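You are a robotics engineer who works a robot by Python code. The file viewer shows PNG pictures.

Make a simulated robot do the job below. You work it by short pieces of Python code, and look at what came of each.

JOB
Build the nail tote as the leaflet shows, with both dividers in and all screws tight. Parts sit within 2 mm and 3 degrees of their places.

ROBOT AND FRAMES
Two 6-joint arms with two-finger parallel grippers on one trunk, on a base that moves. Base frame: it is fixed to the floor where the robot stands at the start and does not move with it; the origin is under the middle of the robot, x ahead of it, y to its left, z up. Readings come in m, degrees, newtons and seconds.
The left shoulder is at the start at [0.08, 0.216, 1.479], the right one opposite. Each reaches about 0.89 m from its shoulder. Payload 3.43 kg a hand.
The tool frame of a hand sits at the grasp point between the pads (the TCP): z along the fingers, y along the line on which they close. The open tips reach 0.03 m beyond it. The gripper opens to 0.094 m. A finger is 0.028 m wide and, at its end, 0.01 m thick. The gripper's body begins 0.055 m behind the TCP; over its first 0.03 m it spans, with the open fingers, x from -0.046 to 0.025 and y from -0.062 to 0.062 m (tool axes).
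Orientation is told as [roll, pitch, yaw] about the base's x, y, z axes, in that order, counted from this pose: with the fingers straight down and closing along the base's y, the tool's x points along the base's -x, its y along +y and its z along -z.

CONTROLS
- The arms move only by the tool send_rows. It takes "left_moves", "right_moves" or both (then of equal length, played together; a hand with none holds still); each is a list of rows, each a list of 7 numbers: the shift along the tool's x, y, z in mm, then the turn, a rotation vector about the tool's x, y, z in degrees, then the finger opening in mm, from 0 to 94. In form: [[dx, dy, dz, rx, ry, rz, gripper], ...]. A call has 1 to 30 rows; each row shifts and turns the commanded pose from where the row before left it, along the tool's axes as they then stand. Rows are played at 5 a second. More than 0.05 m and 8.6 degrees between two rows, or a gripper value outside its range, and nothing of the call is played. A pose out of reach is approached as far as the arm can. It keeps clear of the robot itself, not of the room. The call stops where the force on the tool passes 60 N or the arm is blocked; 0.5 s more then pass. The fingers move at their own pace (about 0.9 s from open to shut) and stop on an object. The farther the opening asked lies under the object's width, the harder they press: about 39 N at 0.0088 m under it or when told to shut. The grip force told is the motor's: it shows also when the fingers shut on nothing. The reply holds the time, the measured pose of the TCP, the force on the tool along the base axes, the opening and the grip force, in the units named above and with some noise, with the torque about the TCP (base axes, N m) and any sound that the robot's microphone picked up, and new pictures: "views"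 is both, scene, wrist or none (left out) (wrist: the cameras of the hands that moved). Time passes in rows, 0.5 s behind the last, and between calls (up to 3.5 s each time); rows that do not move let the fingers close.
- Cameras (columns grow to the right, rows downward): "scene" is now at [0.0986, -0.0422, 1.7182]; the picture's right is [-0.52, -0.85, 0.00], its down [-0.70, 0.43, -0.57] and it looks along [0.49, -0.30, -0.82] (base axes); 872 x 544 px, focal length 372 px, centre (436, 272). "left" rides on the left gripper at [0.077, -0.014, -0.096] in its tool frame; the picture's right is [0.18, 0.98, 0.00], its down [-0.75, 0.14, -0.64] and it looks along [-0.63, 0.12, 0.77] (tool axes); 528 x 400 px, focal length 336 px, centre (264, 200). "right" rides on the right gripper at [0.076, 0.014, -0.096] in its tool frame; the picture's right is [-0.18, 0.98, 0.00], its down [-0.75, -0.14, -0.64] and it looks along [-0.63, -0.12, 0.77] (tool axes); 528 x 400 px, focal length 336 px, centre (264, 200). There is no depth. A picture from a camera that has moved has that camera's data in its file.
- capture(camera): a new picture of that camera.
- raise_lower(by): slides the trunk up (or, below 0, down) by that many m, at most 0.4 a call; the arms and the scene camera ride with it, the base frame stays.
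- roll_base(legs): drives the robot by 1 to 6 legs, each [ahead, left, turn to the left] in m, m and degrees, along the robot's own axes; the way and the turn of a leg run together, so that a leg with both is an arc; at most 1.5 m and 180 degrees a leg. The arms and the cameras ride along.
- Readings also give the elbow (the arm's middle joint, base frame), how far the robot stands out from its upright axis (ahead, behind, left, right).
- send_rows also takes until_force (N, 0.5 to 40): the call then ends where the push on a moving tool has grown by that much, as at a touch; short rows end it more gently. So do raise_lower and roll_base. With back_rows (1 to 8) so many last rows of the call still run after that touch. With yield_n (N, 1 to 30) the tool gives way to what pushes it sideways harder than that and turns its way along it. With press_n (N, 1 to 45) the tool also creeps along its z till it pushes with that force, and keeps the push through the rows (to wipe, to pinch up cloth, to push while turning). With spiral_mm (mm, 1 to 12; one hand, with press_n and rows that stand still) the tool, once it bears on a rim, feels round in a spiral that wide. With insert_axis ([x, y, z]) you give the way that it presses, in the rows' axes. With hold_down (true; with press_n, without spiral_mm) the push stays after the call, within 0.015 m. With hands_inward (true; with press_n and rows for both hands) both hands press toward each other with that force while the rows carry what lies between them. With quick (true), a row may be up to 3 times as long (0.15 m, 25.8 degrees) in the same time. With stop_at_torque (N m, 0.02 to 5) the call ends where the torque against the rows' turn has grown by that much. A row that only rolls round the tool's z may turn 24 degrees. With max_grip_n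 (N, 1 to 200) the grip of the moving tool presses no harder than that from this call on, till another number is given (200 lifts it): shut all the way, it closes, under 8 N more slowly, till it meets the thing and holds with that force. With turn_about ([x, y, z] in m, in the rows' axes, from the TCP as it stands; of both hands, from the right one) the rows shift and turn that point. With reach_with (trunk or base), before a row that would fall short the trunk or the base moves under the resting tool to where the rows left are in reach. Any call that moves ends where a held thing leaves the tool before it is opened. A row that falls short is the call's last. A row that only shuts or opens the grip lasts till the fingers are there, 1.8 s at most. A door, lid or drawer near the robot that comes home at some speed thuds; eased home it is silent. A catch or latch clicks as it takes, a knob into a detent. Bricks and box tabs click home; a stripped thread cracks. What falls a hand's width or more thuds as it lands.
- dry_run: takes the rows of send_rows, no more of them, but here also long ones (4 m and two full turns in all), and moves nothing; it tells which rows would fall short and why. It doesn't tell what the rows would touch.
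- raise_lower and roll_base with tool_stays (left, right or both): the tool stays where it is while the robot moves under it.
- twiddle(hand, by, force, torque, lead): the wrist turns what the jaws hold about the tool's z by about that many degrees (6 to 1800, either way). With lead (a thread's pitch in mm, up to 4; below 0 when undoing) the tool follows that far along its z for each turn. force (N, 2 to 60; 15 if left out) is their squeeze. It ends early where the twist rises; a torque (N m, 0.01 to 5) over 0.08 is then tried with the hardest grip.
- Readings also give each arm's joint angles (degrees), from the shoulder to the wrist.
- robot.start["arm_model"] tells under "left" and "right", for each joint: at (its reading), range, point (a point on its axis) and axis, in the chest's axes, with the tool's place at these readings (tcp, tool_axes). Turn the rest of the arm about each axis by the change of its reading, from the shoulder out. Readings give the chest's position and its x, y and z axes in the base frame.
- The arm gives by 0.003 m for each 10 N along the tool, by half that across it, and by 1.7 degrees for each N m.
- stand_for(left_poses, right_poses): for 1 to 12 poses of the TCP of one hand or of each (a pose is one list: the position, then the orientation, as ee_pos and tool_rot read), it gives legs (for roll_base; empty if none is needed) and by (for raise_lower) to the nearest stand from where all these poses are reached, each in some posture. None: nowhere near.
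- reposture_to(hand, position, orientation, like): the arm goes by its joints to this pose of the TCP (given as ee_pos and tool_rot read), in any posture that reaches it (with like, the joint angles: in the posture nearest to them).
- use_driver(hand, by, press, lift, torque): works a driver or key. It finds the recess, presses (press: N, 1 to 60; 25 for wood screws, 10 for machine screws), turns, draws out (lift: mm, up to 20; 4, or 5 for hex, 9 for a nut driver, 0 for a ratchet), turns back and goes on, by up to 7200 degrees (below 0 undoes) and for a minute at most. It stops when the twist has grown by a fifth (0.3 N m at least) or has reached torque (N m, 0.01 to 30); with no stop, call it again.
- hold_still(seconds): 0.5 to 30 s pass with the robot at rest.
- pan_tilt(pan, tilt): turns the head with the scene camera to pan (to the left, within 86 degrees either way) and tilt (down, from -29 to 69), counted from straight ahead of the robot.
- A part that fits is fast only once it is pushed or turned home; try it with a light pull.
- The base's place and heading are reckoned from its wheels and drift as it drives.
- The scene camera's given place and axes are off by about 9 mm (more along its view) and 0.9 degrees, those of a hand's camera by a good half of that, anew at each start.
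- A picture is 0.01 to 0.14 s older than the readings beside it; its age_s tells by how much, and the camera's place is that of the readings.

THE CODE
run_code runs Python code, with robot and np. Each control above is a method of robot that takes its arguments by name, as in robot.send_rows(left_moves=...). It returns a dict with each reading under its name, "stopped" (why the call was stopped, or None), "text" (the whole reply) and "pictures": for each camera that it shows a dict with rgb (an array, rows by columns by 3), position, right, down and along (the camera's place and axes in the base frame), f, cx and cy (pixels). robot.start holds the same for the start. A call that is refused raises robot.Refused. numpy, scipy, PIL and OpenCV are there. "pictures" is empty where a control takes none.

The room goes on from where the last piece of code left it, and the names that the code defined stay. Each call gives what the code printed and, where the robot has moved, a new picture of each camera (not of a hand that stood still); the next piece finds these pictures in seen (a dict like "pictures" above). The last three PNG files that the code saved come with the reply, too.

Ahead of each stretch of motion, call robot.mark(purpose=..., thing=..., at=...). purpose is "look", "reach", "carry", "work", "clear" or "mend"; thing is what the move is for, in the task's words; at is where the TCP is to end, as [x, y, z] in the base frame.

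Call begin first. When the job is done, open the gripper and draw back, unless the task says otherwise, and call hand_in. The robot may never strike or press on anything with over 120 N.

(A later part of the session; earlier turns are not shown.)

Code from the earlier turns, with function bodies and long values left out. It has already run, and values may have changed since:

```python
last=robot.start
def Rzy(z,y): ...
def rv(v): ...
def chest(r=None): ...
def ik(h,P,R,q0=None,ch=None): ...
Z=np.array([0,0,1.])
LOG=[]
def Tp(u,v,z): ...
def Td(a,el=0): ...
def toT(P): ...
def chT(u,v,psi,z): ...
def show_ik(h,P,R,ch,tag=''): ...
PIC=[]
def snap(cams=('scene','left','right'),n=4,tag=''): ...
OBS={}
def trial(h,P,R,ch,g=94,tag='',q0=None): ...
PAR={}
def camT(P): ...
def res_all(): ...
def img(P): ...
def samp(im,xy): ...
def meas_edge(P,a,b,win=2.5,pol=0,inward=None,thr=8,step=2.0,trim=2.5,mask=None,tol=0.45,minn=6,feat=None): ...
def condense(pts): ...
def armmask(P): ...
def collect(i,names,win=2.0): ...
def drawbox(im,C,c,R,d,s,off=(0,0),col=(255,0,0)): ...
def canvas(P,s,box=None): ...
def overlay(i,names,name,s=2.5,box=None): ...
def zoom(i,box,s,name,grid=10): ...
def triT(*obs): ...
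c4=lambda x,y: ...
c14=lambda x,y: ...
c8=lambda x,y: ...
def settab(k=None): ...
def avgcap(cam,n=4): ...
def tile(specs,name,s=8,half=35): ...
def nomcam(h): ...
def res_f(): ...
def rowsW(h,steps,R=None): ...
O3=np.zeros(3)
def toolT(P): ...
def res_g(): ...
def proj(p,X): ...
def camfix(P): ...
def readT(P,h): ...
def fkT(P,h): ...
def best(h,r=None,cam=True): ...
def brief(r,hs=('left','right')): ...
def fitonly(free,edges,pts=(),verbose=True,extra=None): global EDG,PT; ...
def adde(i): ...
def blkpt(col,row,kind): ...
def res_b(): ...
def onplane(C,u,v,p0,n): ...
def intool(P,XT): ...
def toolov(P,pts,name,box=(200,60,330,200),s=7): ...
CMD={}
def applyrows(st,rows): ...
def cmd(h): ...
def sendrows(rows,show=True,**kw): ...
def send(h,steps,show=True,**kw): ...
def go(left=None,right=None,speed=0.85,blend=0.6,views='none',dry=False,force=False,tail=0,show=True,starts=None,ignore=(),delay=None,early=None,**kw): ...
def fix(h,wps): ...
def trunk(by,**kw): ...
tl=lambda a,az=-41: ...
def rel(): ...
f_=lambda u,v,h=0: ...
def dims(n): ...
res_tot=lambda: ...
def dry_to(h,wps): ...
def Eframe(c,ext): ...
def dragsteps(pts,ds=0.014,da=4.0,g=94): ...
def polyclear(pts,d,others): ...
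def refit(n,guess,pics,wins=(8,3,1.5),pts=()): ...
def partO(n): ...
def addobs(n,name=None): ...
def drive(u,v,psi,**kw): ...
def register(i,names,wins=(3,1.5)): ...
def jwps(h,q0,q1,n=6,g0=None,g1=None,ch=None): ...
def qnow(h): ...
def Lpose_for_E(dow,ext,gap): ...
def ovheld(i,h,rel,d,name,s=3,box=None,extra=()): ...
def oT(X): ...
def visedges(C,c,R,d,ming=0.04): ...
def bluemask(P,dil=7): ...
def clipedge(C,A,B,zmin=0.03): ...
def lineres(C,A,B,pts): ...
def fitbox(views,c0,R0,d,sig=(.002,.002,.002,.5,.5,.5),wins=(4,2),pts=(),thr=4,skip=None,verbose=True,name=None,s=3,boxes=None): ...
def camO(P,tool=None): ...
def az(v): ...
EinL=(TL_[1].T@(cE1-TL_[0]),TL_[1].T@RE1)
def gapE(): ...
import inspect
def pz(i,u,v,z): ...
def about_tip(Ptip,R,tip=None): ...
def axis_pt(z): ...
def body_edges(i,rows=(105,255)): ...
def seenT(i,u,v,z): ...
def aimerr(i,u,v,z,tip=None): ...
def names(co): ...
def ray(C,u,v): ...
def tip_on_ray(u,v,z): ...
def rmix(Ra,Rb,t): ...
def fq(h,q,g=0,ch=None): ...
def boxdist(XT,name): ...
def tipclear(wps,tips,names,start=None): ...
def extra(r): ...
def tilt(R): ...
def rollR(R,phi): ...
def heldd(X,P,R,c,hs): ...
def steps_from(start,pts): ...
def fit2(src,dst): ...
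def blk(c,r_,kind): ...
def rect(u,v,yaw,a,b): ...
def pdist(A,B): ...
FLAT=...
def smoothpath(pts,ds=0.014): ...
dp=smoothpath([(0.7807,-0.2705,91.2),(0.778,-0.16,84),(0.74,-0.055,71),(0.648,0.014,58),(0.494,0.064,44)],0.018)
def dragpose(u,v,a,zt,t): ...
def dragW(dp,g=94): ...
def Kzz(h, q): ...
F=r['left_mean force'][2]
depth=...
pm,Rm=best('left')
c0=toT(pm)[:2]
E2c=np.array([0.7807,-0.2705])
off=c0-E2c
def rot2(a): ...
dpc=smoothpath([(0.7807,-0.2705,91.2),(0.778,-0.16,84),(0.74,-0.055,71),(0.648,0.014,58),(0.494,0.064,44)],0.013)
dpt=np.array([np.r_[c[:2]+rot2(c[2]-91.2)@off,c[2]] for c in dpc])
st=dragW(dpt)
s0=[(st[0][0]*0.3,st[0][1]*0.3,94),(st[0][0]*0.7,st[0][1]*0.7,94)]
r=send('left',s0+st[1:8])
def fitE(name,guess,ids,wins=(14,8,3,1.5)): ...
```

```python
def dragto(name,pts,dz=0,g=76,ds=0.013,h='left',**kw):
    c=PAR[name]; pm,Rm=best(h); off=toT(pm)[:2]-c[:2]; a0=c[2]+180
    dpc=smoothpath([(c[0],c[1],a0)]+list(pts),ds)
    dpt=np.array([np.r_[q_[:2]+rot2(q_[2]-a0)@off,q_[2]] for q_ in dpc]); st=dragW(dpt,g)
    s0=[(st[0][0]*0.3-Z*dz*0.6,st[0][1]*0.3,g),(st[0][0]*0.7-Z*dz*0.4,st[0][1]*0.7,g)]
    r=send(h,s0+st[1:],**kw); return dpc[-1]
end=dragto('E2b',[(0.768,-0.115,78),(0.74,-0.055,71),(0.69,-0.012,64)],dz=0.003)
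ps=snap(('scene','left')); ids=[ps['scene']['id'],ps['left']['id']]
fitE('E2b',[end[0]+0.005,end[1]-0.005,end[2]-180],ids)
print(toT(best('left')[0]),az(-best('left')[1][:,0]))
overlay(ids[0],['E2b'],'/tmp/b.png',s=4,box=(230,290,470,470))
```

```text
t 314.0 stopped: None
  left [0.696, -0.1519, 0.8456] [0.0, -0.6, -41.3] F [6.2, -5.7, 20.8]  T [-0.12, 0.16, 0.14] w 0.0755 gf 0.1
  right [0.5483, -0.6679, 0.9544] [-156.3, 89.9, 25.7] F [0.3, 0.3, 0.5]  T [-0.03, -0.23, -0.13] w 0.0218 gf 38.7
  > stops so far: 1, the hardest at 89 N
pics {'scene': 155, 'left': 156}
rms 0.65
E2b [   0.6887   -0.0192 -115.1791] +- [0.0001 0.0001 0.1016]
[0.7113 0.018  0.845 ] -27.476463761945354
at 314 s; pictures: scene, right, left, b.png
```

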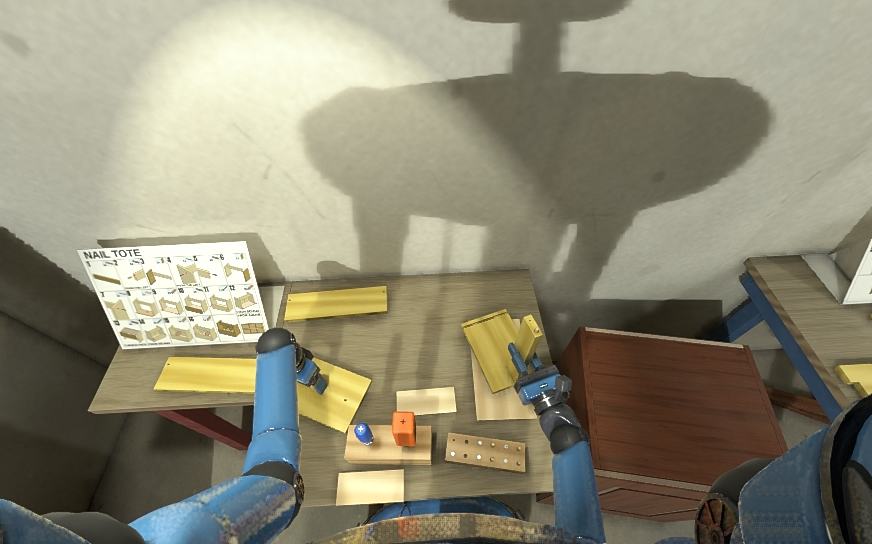

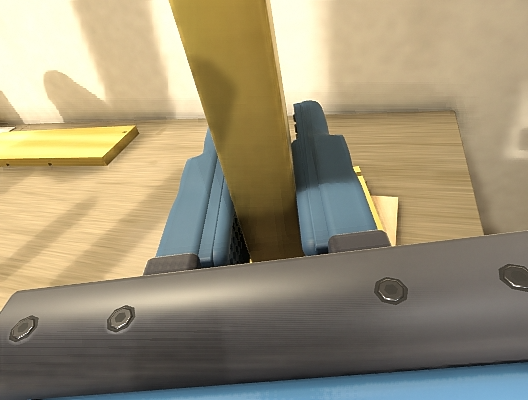

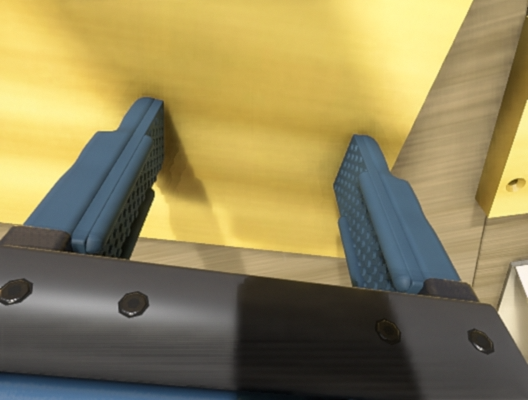

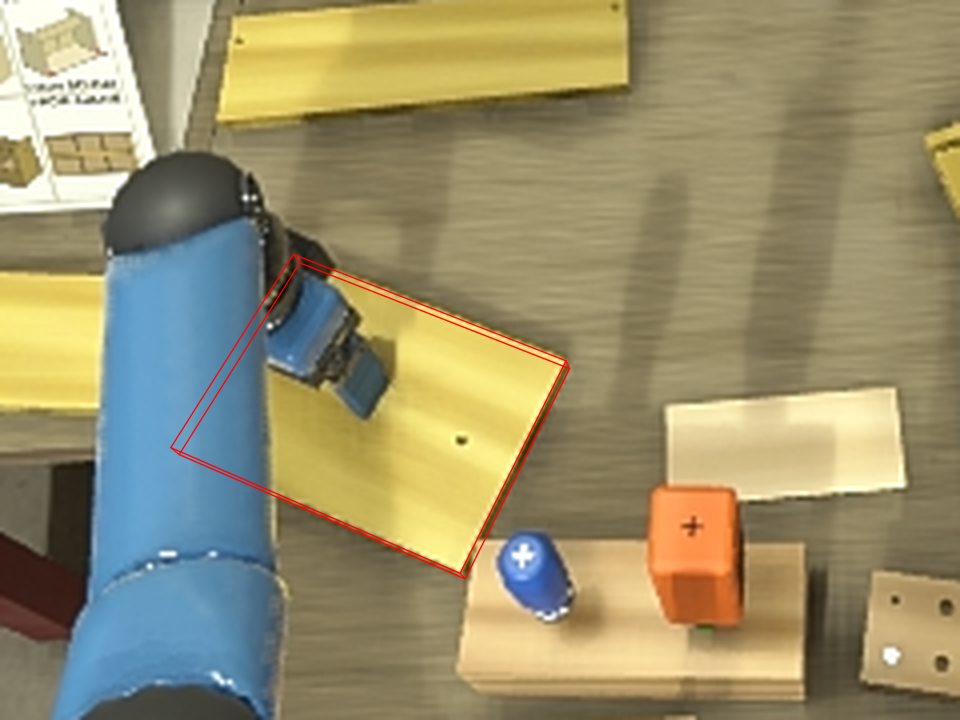

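```python
pts=[(0.648,0.010,59),(0.57,0.043,50),(0.494,0.062,43)]
c=PAR['E2b']; dpc=smoothpath([(c[0],c[1],c[2]+180)]+pts,0.013)
print({n:round(float(min(pdist(rect(u,v,a,0.21,0.14),Q) for u,v,a in dpc)),3) for n,Q in FLAT.items()})
end=dragto('E2b',pts,dz=0.001,g=62)
ps=snap(('scene','left')); ids=[ps['scene']['id'],ps['left']['id']]
fitE('E2b',[end[0]+0.005,end[1]-0.003,end[2]-179],ids)
print(toT(best('left')[0]),az(-best('left')[1][:,0]))
overlay(ids[0],['E2b'],'/tmp/b.png',s=4,box=(200,370,440,544))
```

```text
{'S1': 0.02, 'S2': 0.112, 'D2': 0.072, 'D1': 0.007, 'stand': 0.014, 'End1': 0.284, 'B': 0.269}
t 318.0 stopped: None
  left [0.5336, -0.0365, 0.8457] [0.0, -0.1, -62.8] F [4.0, -1.9, 25.6]  T [-0.14, 0.33, 0.58] w 0.0612 gf 0.0
  right [0.548, -0.667, 0.9542] [-165.3, 89.7, 16.8] F [-1.1, 0.6, 3.7]  T [-0.11, 0.3, -0.07] w 0.0218 gf 39.1
  > stops so far: 1, the hardest at 89 N
pics {'scene': 157, 'left': 158}
rms 0.51
E2b [   0.497     0.057  -134.9895] +- [0.0354 0.0353 0.1498]
[0.5267 0.0918 0.845 ] -48.94624051209555
at 318 s; pictures: scene, right, left, b.png
```

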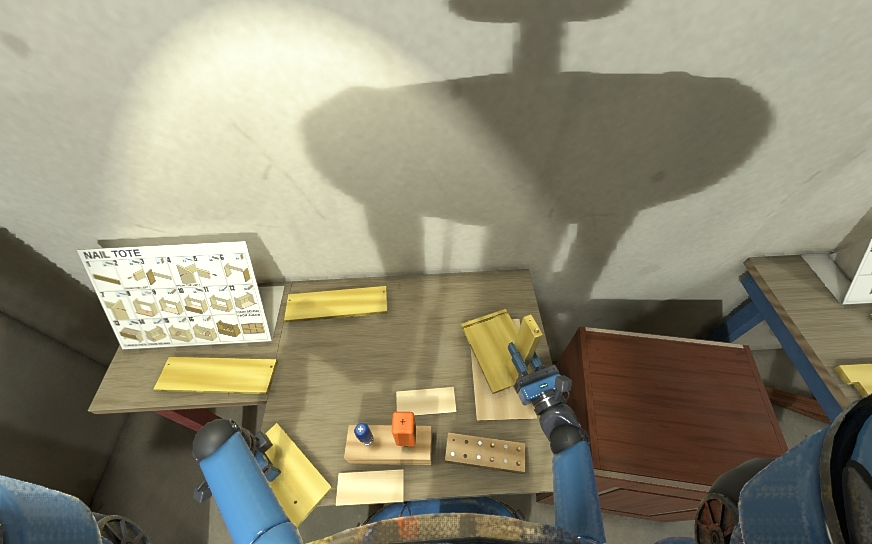

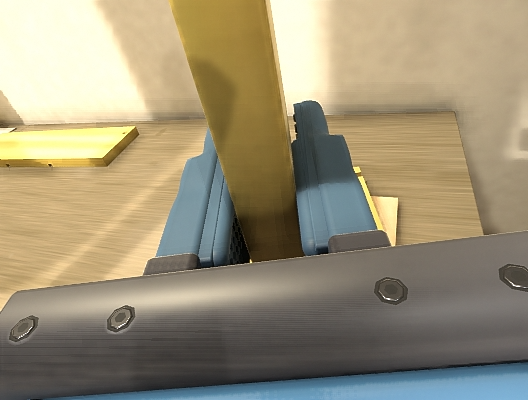

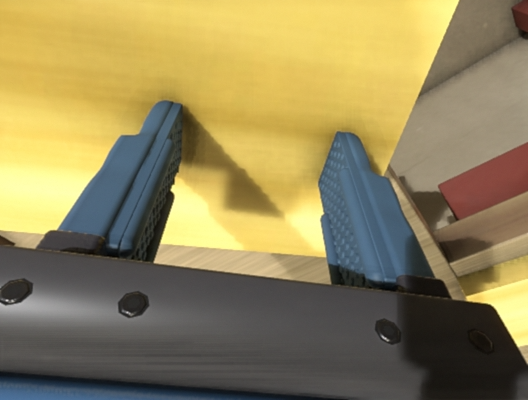

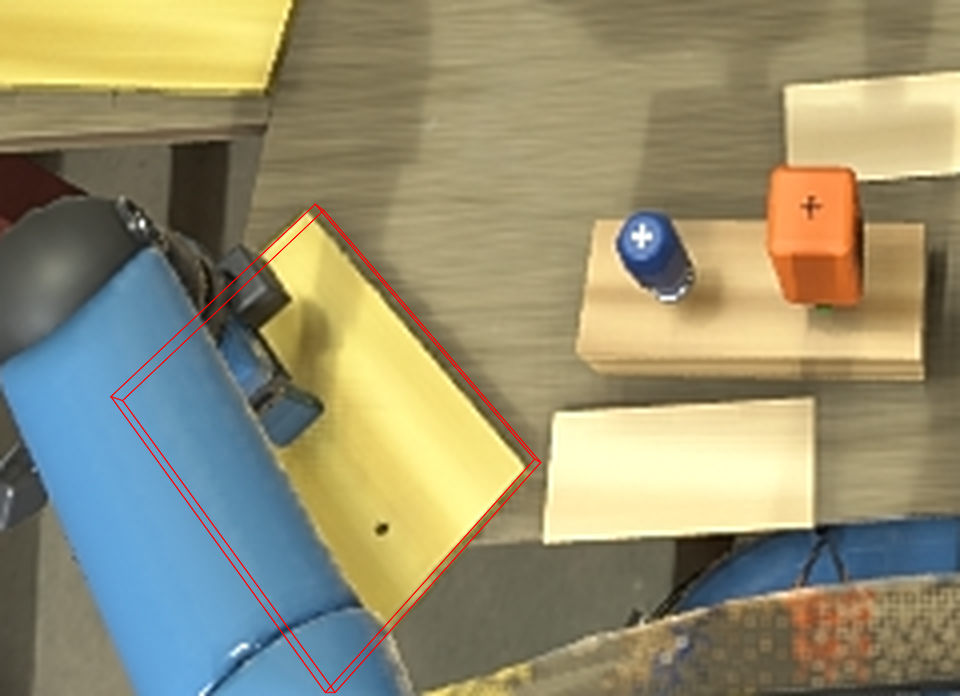

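```python
fitE('E2b',[0.4935,0.0615,-135.0],ids,wins=(4,3,1.5))
c=PAR['E2b']
def e2w(c,x,y): return c[:2]+rot2(c[2])@np.array([x,y])
print('finger corner',e2w(c,0.076,-0.014))
ch=chT(0.012,-0.165,-0.2,1.372)
cE,RE=Eframe(c[:2],c[2]+180); GL=np.array([0.090,-0.044,0])
Pg=cE+RE@GL; Rg=Rzy(RE[:,1],-Z); print(toT(cE),toT(Pg),az(Rg[:,2]))
show_ik('left',Pg,Rg,ch,'pinch'); show_ik('left',Pg-Rg[:,2]*0.07,Rg,ch,'pre')
for l in LOG:
    if isinstance(l,dict) and 'left_ee_pos' in l and 112<l['t']<146:
        print(l['t'],l['left_ee_pos'],l['left_tool_rot'],l['left_joint angles'],l['left_grip_width'],l['chest position'],l['robot x, y, heading'])
```

```text
rms 0.96
E2b [   0.4923    0.0617 -134.9689] +- [0.0001 0.0001 0.0956]
finger corner [0.4287 0.0178]
[0.4923 0.0617 0.8077] [0.3976 0.0291 0.8077] -44.96885953834535
pinch [([38.0, -13.0, 70.0, 94.0, -84.0, -33.0], 31), ([38.0, -13.0, 70.0, -86.0, 84.0, 147.0], 25)]
pre [([58.0, -12.0, 70.0, 83.0, -100.0, -33.0], 15), ([58.0, -12.0, 70.0, -97.0, 100.0, 147.0], 15)]
112.6 [0.4886, -0.0473, 0.8455] [0.0, 0.1, -82.5] [28.3, -3.9, 0.0, 108.1, 0.1, -104.2, -96.4] 0.0929 [0.0367, -0.3166, 1.3714] [0.0418, -0.314, -14.3]
113.6 [0.4837, -0.0488, 0.9069] [0.0, 0.3, -82.9] [27.9, -2.4, 0.0, 117.8, -0.3, -115.4, -96.5] 0.07 [0.0381, -0.3154, 1.3703] [0.0418, -0.314, -14.2]
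117.3 [0.4159, 0.1051, 0.9046] [0.0, 0.2, -82.8] [28.0, -2.4, 0.0, 117.7, -0.2, -115.2, -96.5] 0.07 [-0.0306, -0.1607, 1.3716] [-0.0283, -0.1632, -14.4]
122.2 [0.36, -0.0027, 0.8082] [-89.9, 0.1, 30.6] [57.8, -11.5, 0.0, 69.1, 83.1, -100.7, -32.9] 0.0457 [-0.031, -0.1607, 1.3716] [-0.0282, -0.1633, -14.4]
124.0 [0.3865, -0.0518, 0.8085] [-90.1, 0.1, 30.5] [42.3, -12.4, 0.0, 69.9, 91.5, -87.8, -32.5] 0.0401 [-0.031, -0.1607, 1.3716] [-0.0282, -0.1633, -14.4]
125.3 [0.3948, -0.0635, 0.8082] [-90.1, 0.1, 30.5] [38.7, -12.1, 0.0, 69.6, 93.4, -84.8, -32.6] 0.0401 [-0.031, -0.1607, 1.3716] [-0.0282, -0.1633, -14.4]
126.6 [0.3947, -0.0633, 0.8077] [-90.1, 0.1, 30.5] [38.7, -12.1, 0.0, 69.5, 93.4, -84.8, -32.7] 0.019 [-0.031, -0.1607, 1.3716] [-0.0282, -0.1633, -14.4]
129.2 [0.5489, -0.1138, 0.9809] [-89.9, 0.4, 2.3] [22.7, 14.9, 0.0, 72.7, 89.7, -95.9, -2.3] 0.019 [-0.0308, -0.1607, 1.3716] [-0.0283, -0.1633, -14.4]
133.1 [0.6164, -0.2596, 0.9789] [-90.0, 0.2, 2.6] [22.7, 14.8, 0.0, 72.9, 89.7, -95.9, -2.2] 0.019 [0.039, -0.3113, 1.3716] [0.0383, -0.3124, -14.0]
135.6 [0.6184, -0.261, 1.1126] [-89.9, 0.2, 2.7] [22.7, 14.8, 0.0, 72.8, 89.7, -96.0, -2.3] 0.019 [0.0378, -0.3114, 1.5042] [0.0383, -0.3123, -14.0]
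138.9 [0.5358, -0.6211, 1.1079] [-89.9, 0.1, 2.1] [-25.2, 18.6, 0.0, 66.3, 94.4, -48.8, -6.6] 0.019 [0.0377, -0.3115, 1.5041] [0.0383, -0.3123, -14.0]
139.7 [0.5355, -0.6232, 1.0979] [-89.9, 0.1, 2.1] [-25.3, 19.4, 0.0, 63.3, 96.3, -48.9, -9.6] 0.019 [0.0377, -0.3117, 1.5042] [0.0383, -0.3123, -14.0]
141.7 [0.536, -0.6222, 1.087] [-89.8, -0.1, 2.1] [-25.3, 19.8, 0.0, 61.0, 97.8, -49.1, -12.0] 0.019 [0.0376, -0.3118, 1.5041] [0.0383, -0.3123, -14.0]
143.2 [0.5356, -0.6225, 1.0829] [-90.3, -0.1, 2.1] [-25.3, 20.5, 0.0, 58.7, 99.6, -49.5, -14.5] 0.019 [0.0364, -0.3112, 1.5038] [0.0383, -0.3123, -14.0]
144.6 [0.5351, -0.6201, 1.0825] [-90.8, -0.3, 2.0] [-25.1, 20.5, 0.0, 58.2, 100.6, -50.0, -15.6] 0.019 [0.0365, -0.3099, 1.504] [0.0383, -0.3123, -14.0]
at 318 s; pictures: none, as the robot has not moved
```

```python
robot.mark(purpose='reach',thing='second end board',at=list(map(float,Pg)))
r=send('left',[(Z*0.012,O3,62),(Z*0.018,O3,54),(Z*0.018,O3,46)])
CMD.clear()
r=trunk(1.372-chest()[0][2],tool_stays='both')
r=drive(0.012,-0.165,-0.2,tool_stays='right')
ps=snap(('scene','left','right'))
register(ps['scene']['id'],['S1','S2','B','D2'])
print(toT(best('left')[0]),toT(best('right')[0]),toT(chest()[0]))
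overlay(ps['scene']['id'],['E2b','D2','S1','S2','B'],'/tmp/b.png',s=3,box=(170,200,660,420))
```

```text
t 319.2 stopped: None
  left [0.5299, -0.0367, 0.8808] [-0.2, 0.0, -63.0] F [0.7, -0.8, 1.2]  T [-0.02, -0.01, 0.01] w 0.0456 gf 0.0
  right [0.5494, -0.6664, 0.9533] [-154.7, 90.0, 27.2] F [0.7, 0.1, 0.0]  T [0.07, -0.18, -0.05] w 0.0218 gf 39.0
  > stops so far: 1, the hardest at 89 N
t 320.3 stopped: None
  left [0.5301, -0.0369, 0.8808] [-0.2, 0.0, -63.0] F [0.6, -0.2, -0.2]  T [0.01, 0.02, -0.01] w 0.0456 gf 0.0
  right [0.5495, -0.6669, 0.9533] [-120.4, 89.9, 61.8] F [-1.4, -0.6, 0.5]  T [0.03, -0.16, 0.06] w 0.0218 gf 39.4
  > left hand out of reach, approached as far as the arm can: row 1
  > stops so far: 1, the hardest at 89 N
chest [ 0.2436 -0.2963  1.4803]
t 325.5 stopped: None
  left [0.3563, 0.1233, 0.8805] [-0.2, 0.0, -62.9] F [0.2, -0.9, -0.1]  T [0.02, 0.03, 0.02] w 0.0456 gf 0.1
  right [0.5462, -0.664, 0.954] [-163.2, 89.9, 19.0] F [0.0, -0.5, -0.1]  T [0.03, -0.18, -0.05] w 0.0218 gf 38.9
  > stops so far: 1, the hardest at 89 N
  > cut short: leg 1
base [ 0.0386 -0.183   1.4793] -0.034156217135443256
pics {'scene': 159, 'left': 160, 'right': 161}
rms 0.55
st7 [ 0.0023 -0.0023  0.0942] +- [0.0002 0.0006 0.0402]
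[0.3199 0.2018 0.8803] [ 0.6906 -0.5182  0.9539] [ 0.0406 -0.1842  1.4793]
at 326 s; pictures: scene, left, b.png
```

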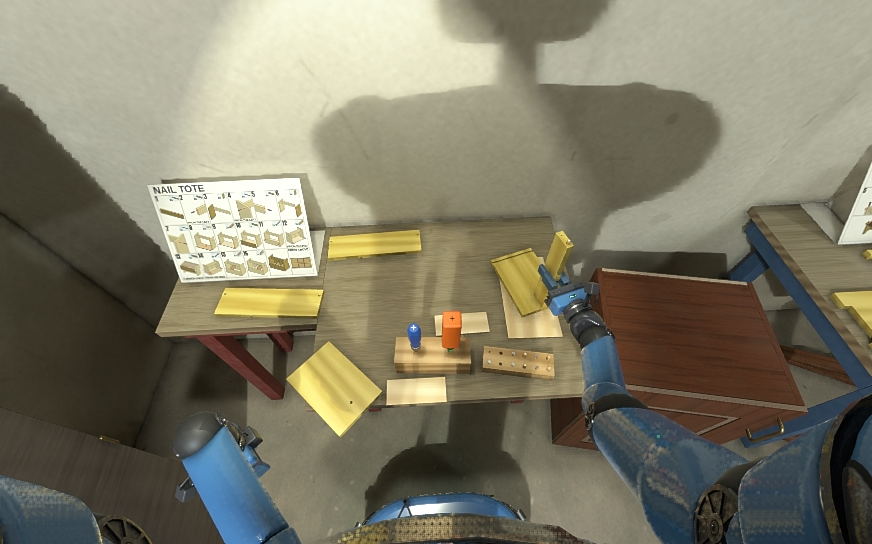

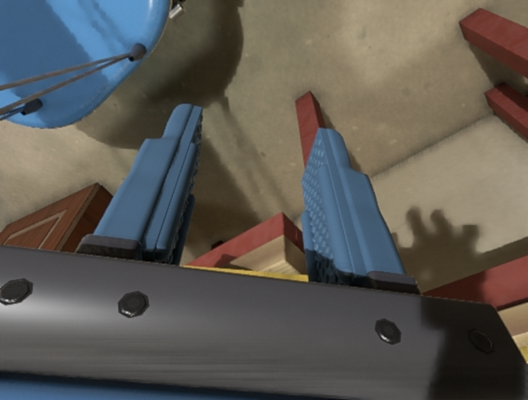

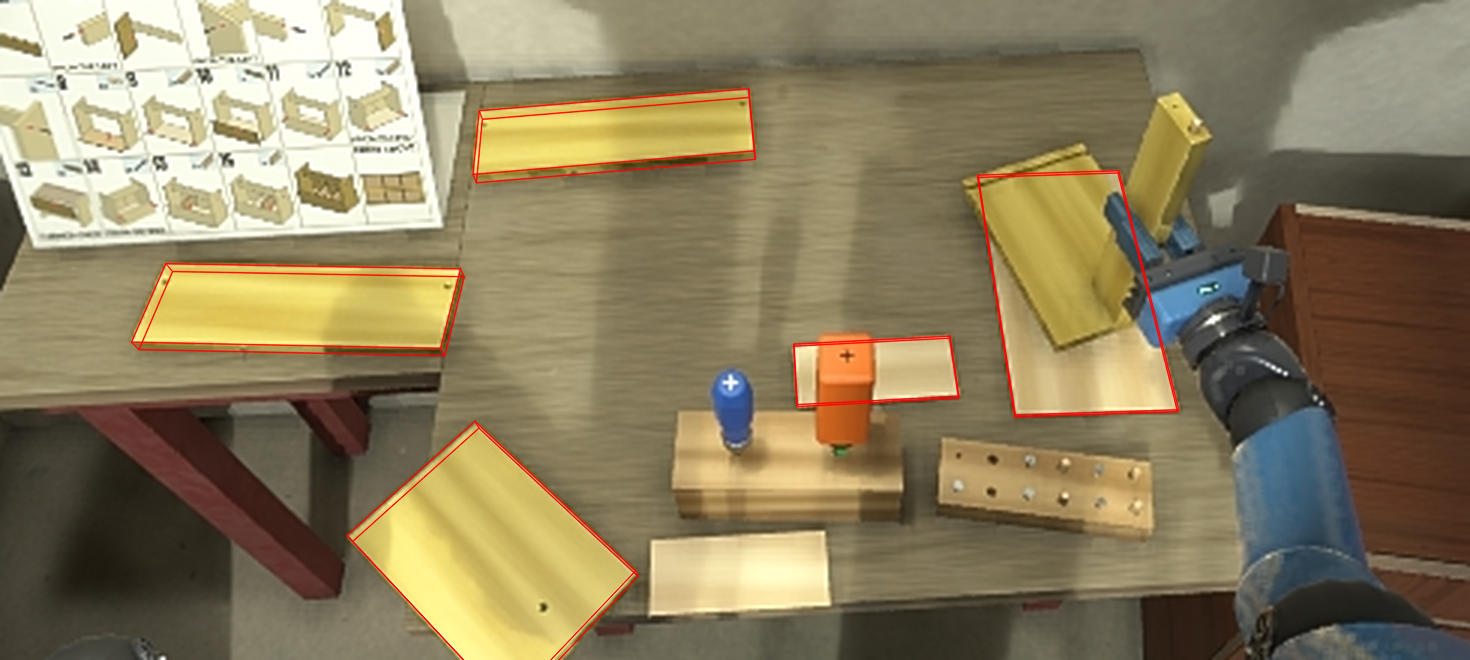

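```python
fitE('E2b',PAR['E2b'],[159],wins=(3,1.5))
c=PAR['E2b']; cE,RE=Eframe(c[:2],c[2]+180); Pg=cE+RE@GL; Rg=Rzy(RE[:,1],-Z)
cb=toT(chest()[0]); psi=az(chest()[1][:,0]); print(cb,psi)
for zc in (1.372,1.39,1.41):
    ch=chT(cb[0],cb[1],psi,zc)
    show_ik('left',Pg,Rg,ch,'pinch %.3f'%zc); show_ik('left',Pg-Rg[:,2]*0.06,Rg,ch,'pre')
    trial('right',*best('right'),ch,22,q0=qnow('right'))
print(qnow('left'))
```

```text
rms 0.19
E2b [   0.4902    0.0607 -135.1973] +- [0.0003 0.0003 0.24  ]
[ 0.0406 -0.1842  1.4793] -0.2044857841983596
pinch 1.372 [([48.0, -14.0, 71.0, 88.0, -92.0, -33.0], 23), ([48.0, -14.0, 71.0, -92.0, 92.0, 147.0], 23)]
pre [([65.0, -12.0, 70.0, 79.0, -107.0, -34.0], 8), ([65.0, -12.0, 70.0, -101.0, 107.0, 146.0], 8), ([-115.0, -52.0, 70.0, -109.0, -84.0, -106.0], -8), ([-115.0, -52.0, 70.0, 71.0, 84.0, 74.0], -8)]
 [ 25.  10.  74.  97. -41.  81.] m 67 {'handle': (-0.004, 'fingerb', 0)}
pinch 1.390 [([48.0, -12.0, 65.0, 88.0, -92.0, -37.0], 23), ([48.0, -12.0, 65.0, -92.0, 92.0, 143.0], 23)]
pre [([65.0, -10.0, 63.0, 78.0, -106.0, -38.0], 9), ([65.0, -10.0, 63.0, -102.0, 106.0, 142.0], 9), ([-115.0, -49.0, 63.0, -109.0, -85.0, -104.0], -8), ([-115.0, -49.0, 63.0, 71.0, 85.0, 76.0], -8)]
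 [ 25.  11.  70. 101. -42.  76.] m 63 {'handle': (-0.004, 'fingerb', 0)}
pinch 1.410 [([48.0, -9.0, 57.0, 88.0, -92.0, -42.0], 23), ([48.0, -9.0, 57.0, -92.0, 92.0, 138.0], 23)]
pre [([65.0, -7.0, 56.0, 76.0, -105.0, -43.0], 10), ([65.0, -7.0, 56.0, -104.0, 105.0, 137.0], 10), ([-115.0, -45.0, 56.0, -110.0, -86.0, -100.0], -8), ([-115.0, -45.0, 56.0, 70.0, 86.0, 80.0], -8)]
 [ 25.  12.  64. 105. -43.  70.] m 59 {'handle': (-0.004, 'fingerb', 0)}
[ 40.8 -14.5   0.  105.    0.  -90.6 -89.9]
at 326 s; pictures: none, as the robot has not moved
```

```python
OBS['E2']=([c[0],c[1],0.8077],[0.105,0.07,0.0075],c[2])
r=trunk(1.41-chest()[0][2],tool_stays='right')
assert abs(chest()[0][2]-1.41)<0.01
Ppre=Pg-Rg[:,2]*0.068
qpre=ik('left',Ppre,Rg,np.array([65,-7,0,56,76,-105,-43.]))
wl=jwps('left',qnow('left'),qpre,n=6,g0=46,g1=44)
for P_,R_,g_ in wl: print(np.round(toT(P_),3))
go(left=wl,dry=True)
```

```text
t 327.1 stopped: None
  left [0.357, 0.1216, 0.8111] [-0.1, 0.0, -62.9] F [0.0, -0.3, -0.2]  T [0.01, 0.0, -0.01] w 0.0456 gf 0.0
  right [0.5462, -0.6642, 0.9539] [-77.5, 89.9, 104.8] F [-0.4, -0.9, 0.2]  T [0.03, -0.02, 0.02] w 0.0218 gf 38.5
  > stops so far: 1, the hardest at 89 N
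chest [ 0.0419 -0.1833  1.4108]
[0.316 0.163 0.78 ]
[0.316 0.126 0.764]
[0.321 0.095 0.762]
[0.33  0.075 0.771]
[0.34  0.069 0.787]
[0.348 0.077 0.808]
left rows 19 min margin 8.7 max step 4.3 end [  67.   -7.    0.   55.   75. -106.  -44.]
  near: {'E2': (0.006, 'finger', 15)}
every row is in reach
at 327 s; pictures: scene, right, left
```

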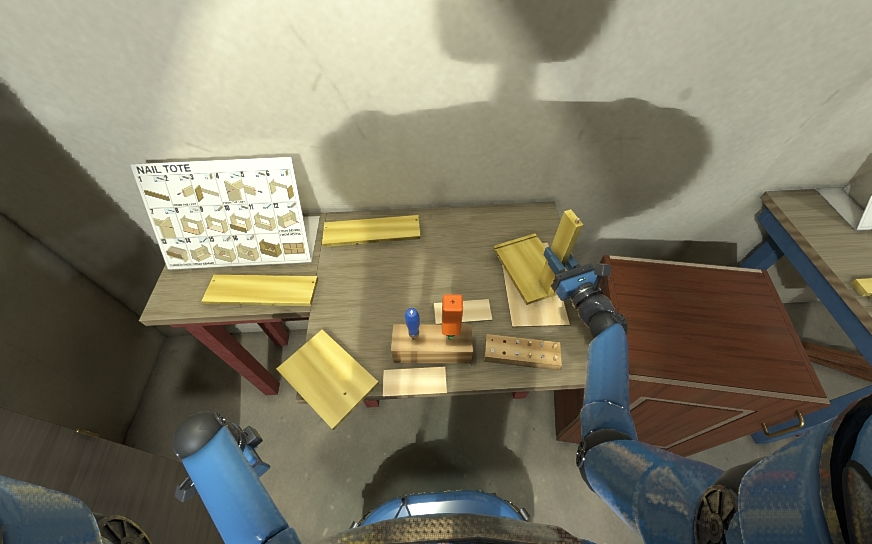

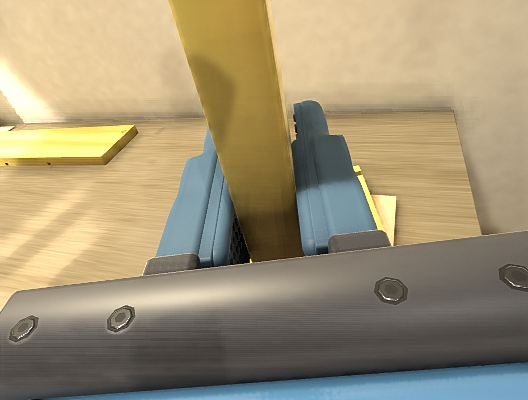

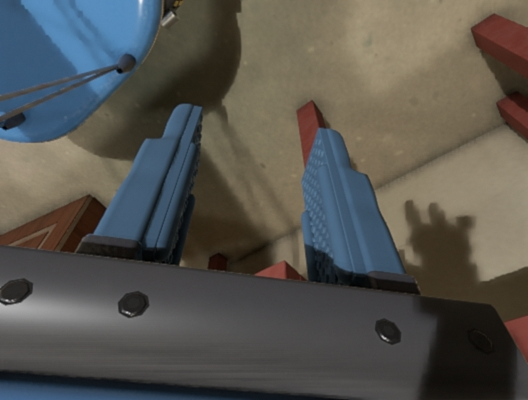

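```python
qb_=ik('left',Pg-Rg[:,2]*0.082,Rg,qpre)
wl=jwps('left',qnow('left'),qb_,n=6,g0=46,g1=44)
wl=[(P_+Z*(0.805-P_[2])*0.7,R_,g_) for P_,R_,g_ in wl[:-1]]+[wl[-1],(Pg-Rg[:,2]*0.064,Rg,44)]
go(left=wl,speed=0.95,tail=1)
ps=snap(('scene','left')); ids=[ps['scene']['id'],ps['left']['id']]
overlay(ids[1],['E2b'],'/tmp/a.png',s=2)
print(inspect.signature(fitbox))
```

```text
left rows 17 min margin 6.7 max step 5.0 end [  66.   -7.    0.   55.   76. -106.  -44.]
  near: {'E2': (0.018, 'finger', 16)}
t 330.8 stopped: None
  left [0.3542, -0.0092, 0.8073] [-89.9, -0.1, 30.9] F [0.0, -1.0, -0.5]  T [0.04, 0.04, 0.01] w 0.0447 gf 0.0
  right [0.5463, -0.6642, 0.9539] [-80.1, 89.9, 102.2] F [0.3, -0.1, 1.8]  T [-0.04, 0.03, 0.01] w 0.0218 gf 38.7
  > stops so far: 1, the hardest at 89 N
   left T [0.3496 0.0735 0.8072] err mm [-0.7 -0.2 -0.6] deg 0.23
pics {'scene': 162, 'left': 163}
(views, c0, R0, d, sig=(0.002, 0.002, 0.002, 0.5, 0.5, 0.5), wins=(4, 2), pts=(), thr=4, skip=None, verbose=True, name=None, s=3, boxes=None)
at 331 s; pictures: scene, left, a.png
```

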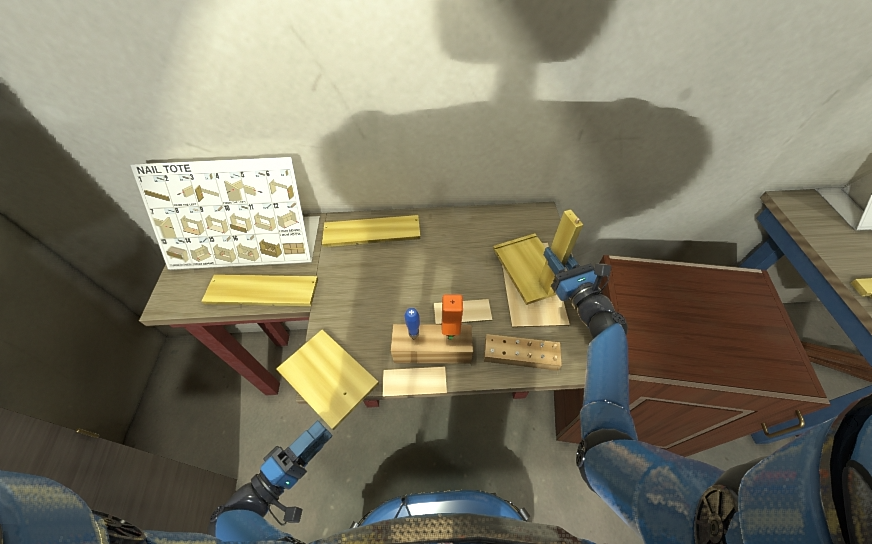

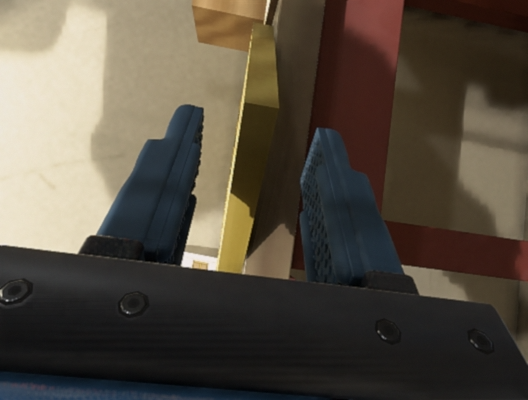

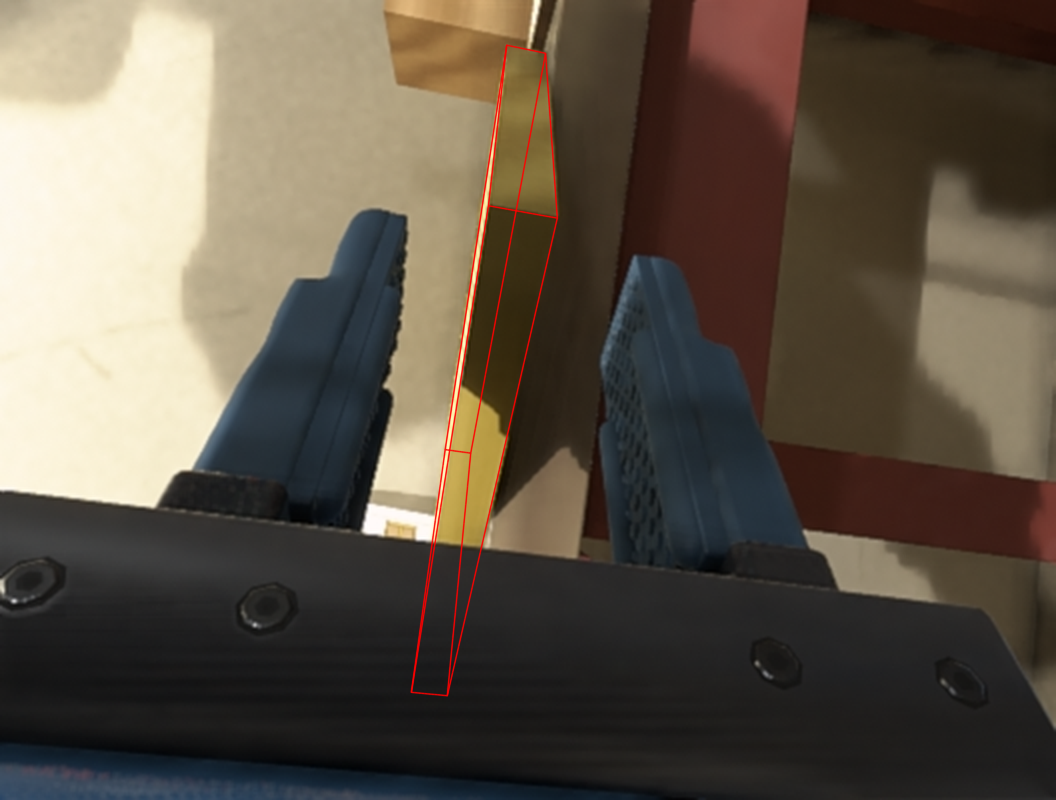

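```python
go(left=[(Pg-Rg[:,2]*0.012,Rg,40)],speed=0.55,ignore=('E2',))
pc,Rc=cmd('left')
r=send('left',[((Pg-pc)/2,O3,36)]*2,until_force=4)
print(r['stopped'])
if r['stopped'] is None:
    r=send('left',[(O3,O3,0)])
ps=snap(('scene','left')); ids=[ps['scene']['id'],ps['left']['id']]
overlay(ids[1],['E2b'],'/tmp/a.png',s=2)
p,R=best('left'); print(toT(p),toT(Pg)); print(EinL); print(R.T@(cE-p), np.round(R.T@RE,3))
```

```text
left rows 3 min margin 12.2 max step 7.3 end [ 52.  -9.   0.  57.  86. -95. -42.]
  near: {'table': (0.019, 'finger', 2)}
t 331.7 stopped: None
  left [0.3812, -0.0526, 0.8068] [-89.9, -0.1, 30.9] F [0.2, 0.5, 0.2]  T [0.03, -0.04, 0.02] w 0.0406 gf 0.1
  right [0.5463, -0.6642, 0.9539] [-80.7, 90.1, 101.6] F [0.0, -0.8, 1.6]  T [0.02, 0.05, 0.01] w 0.0218 gf 39.2
  > stops so far: 1, the hardest at 89 N
   left T [0.3852 0.0369 0.807 ] err mm [-1.7  0.2 -0.8] deg 0.23
t 332.7 stopped: None
  left [0.387, -0.0632, 0.8065] [-89.9, -0.1, 30.9] F [0.3, -1.0, -0.2]  T [0.01, -0.02, 0.02] w 0.0354 gf 0.1
  right [0.5463, -0.6642, 0.9539] [-79.8, 90.1, 102.5] F [0.4, 0.2, 1.2]  T [0.01, 0.04, 0.0] w 0.0218 gf 38.9
  > stops so far: 1, the hardest at 89 N
None
t 333.6 stopped: None
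  left [0.3876, -0.0638, 0.8079] [-89.9, -0.1, 30.9] F [-0.5, -0.2, 0.7] [-0.42, 0.24, 1.43] T [0.03, 0.05, 0.03] w 0.0191 gf 38.8
  right [0.5463, -0.6642, 0.9538] [-79.9, 90.1, 102.4] F [-0.3, -0.3, 0.6] [-0.02, -0.09, 0.83] T [0.02, 0.06, -0.08] w 0.0218 gf 38.4
  > stops so far: 1, the hardest at 89 N
pics {'scene': 164, 'left': 165}
[0.3939 0.0282 0.8076] [0.3953 0.0285 0.8077]
(array([-0.0897,  0.0001,  0.0434]), array([[ 1.    , -0.0009, -0.0008],
       [-0.0008,  0.0051, -1.    ],
       [ 0.0009,  1.    ,  0.0051]]))
[-0.0914 -0.0001  0.0445] [[ 1.    -0.003 -0.001]
 [-0.001 -0.001 -1.   ]
 [ 0.003  1.    -0.001]]
at 334 s; pictures: scene, left, a.png
```

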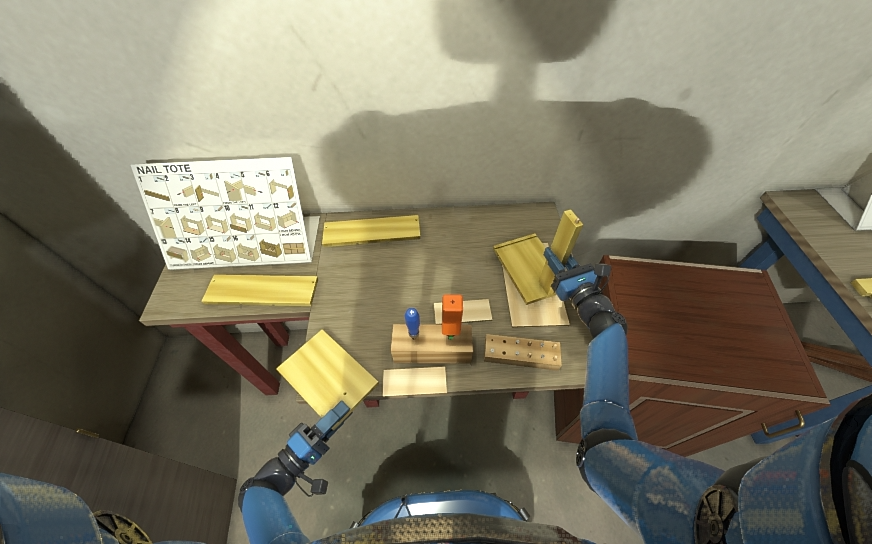

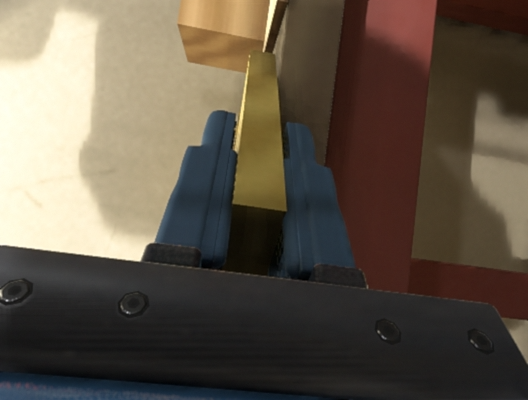

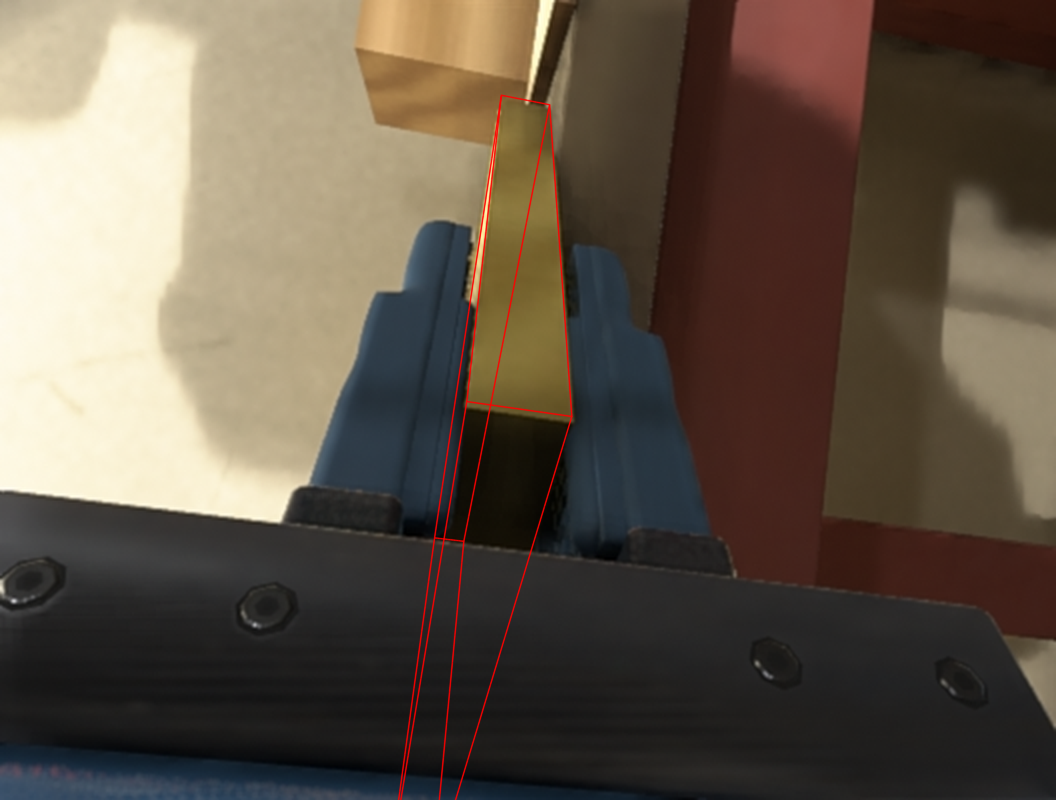

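```python
EinL=(R.T@(cE-p)*0.5+EinL[0]*0.5, EinL[1])
OBS.pop('E2')
pc,Rc=cmd('left')
Rmid=Rzy(Td(-74),-Z)
wl=[(pc+Z*0.012,Rc,0),(pc+Z*0.05,Rc,0),(Tp(0.46,0.035,0.93),Rzy(Td(-56),-Z),0),(Tp(0.59,0.0,1.018),Rmid,0)]
corners=[EinL[0]+EinL[1]@np.array([x,y,-0.0075]) for x in (-0.105,-0.05,0,0.05,0.105) for y in (-0.07,0,0.07)]
print(tipclear(wl,corners,['dblock','blue','orange']))
robot.mark(purpose='carry',thing='second end board',at=list(map(float,Tp(0.69,-0.465,1.098))))
go(left=wl,speed=0.75)
r=drive(0.111,-0.296,-0.3,tool_stays='right')
print(r['stopped'], toT(best('left')[0]))
```

```text
(np.float64(0.042110013760115333), 'dblock', array([ 0.491, -0.066,  0.889]))
left rows 10 min margin 19.2 max step 10.1 end [ 22.  15.   0.  72.  90. -96.  -3.]
  near: {'table': (0.021, 'finger', 0)}
t 334.4 stopped: None
  left [0.3909, -0.0628, 0.844] [-89.8, 0.5, 30.6] F [-0.4, -0.4, -1.5]  T [-0.02, 0.19, -0.01] w 0.019 gf 39.2
  right [0.5463, -0.6642, 0.9539] [-78.7, 90.0, 103.7] F [-0.4, 0.1, 0.7]  T [0.0, 0.02, -0.03] w 0.0218 gf 39.5
  > left hand out of reach, approached as far as the arm can: row 2 (row 2: the arm would meet the robot's body; short by 0.016 m and 0.0 degrees)
  > stops so far: 1, the hardest at 89 N
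   left T [0.3967 0.0291 0.8442] err mm [-180.9   74.  -173.8] deg 28.18
t 340.6 stopped: stopped in leg 1: the robot was blocked (the scanner: something stands in an arm's way); the commanded pose is now the measured one
  left [0.4266, -0.1691, 0.8441] [-90.1, 0.1, 30.7] F [-0.3, 0.0, -2.6]  T [0.01, 0.24, 0.0] w 0.019 gf 38.8
  right [0.5466, -0.6659, 0.9549] [-110.5, 90.0, 71.6] F [-0.3, -0.9, -0.7]  T [0.01, 0.02, 0.0] w 0.0218 gf 39.2
  > stops so far: 2, the hardest at 89 N
  > stopped in leg 1: the robot was blocked (the scanner: something stands in an arm's way); the commanded pose is now the measured one
base [ 0.1005 -0.2785  1.4113] -0.5058186264945981
stopped in leg 1: the robot was blocked (the scanner: something stands in an arm's way); the commanded pose is now the measured one [ 0.4568 -0.0655  0.844 ]
at 341 s; pictures: scene, right, left
```

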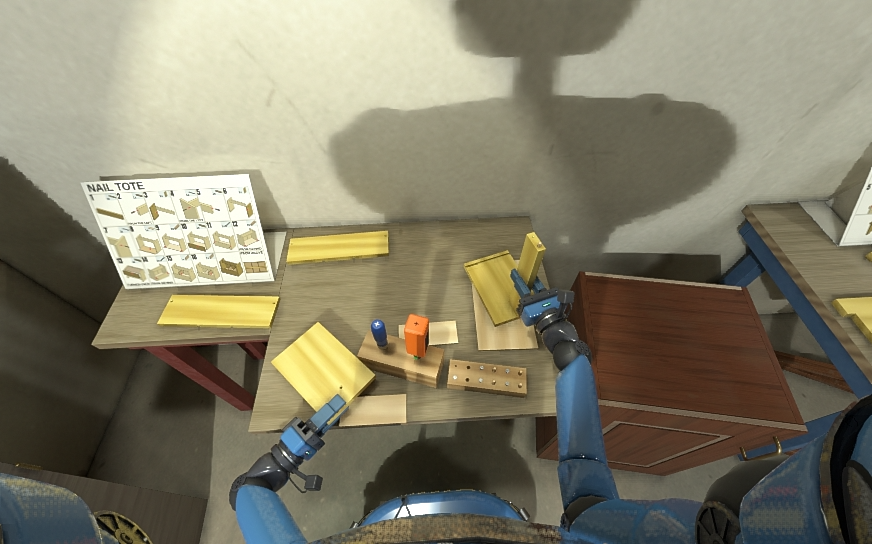

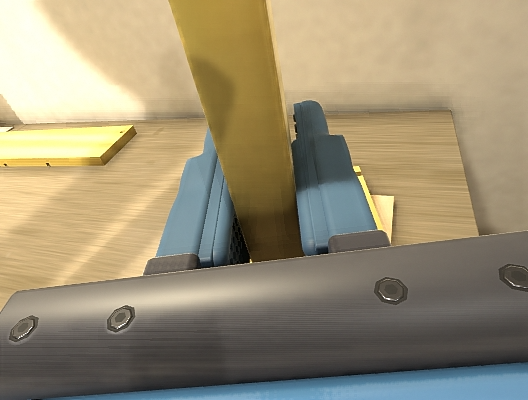

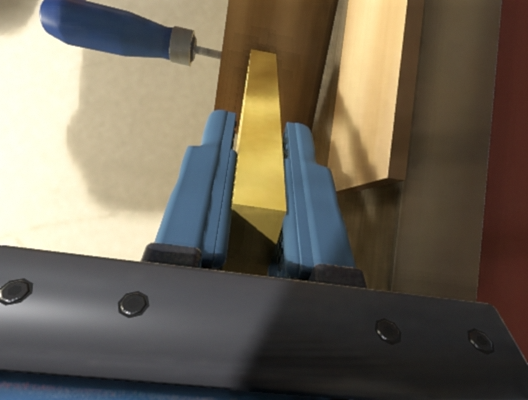

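```python
_go0=go
def go(*a,**k):
    k.setdefault('allow',False); allow=k.pop('allow')
    n0=len(LOG); out=_go0(*a,**k)
    if not k.get('dry') and not allow:
        for l in LOG[n0:]:
            if 'out of reach' in l['text'] or (l['stopped'] and 'as much as was asked' not in l['stopped']): raise RuntimeError('move fell short')
    return out
_drive0=drive
def drive(*a,**k):
    r=_drive0(*a,**k)
    if r['stopped'] or 'cut short' in r['text'] or 'out of reach' in r['text']: raise RuntimeError('drive fell short')
    return r
_trunk0=trunk
def trunk(*a,**k):
    r=_trunk0(*a,**k); r=last
    if r['stopped'] or 'cut short' in r['text'] or 'out of reach' in r['text']: raise RuntimeError('trunk fell short')
    return r
print(type(LOG[-1]),'text' in LOG[-1])
ps=snap(('scene','left','right'))
register(ps['scene']['id'],['S1','S2','B'])
print(toT(best('left')[0]),toT(best('right')[0]),toT(chest()[0]),qnow('left'))
overlay(ps['scene']['id'],['D2','D1b','S1','S2','B'],'/tmp/b.png',s=5,box=(260,290,540,440))
zoom(ps['scene']['id'],(350,305,470,400),9,'/tmp/a.png',grid=10)
zoom(159,(380,300,500,385),9,'/tmp/c.png',grid=10)
```

```text
<class 'dict'> True
pics {'scene': 166, 'left': 167, 'right': 168}
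rms 0.37
st8 [ 0.0021 -0.0026  0.0721] +- [0.0002 0.0006 0.0399]
[ 0.4566 -0.066   0.844 ] [ 0.6906 -0.5203  0.9549] [ 0.1002 -0.2789  1.4113] [ 47.8 -13.5   0.   69.9  88.5 -92.6 -33.6]
at 341 s; pictures: b.png, a.png, c.png
```

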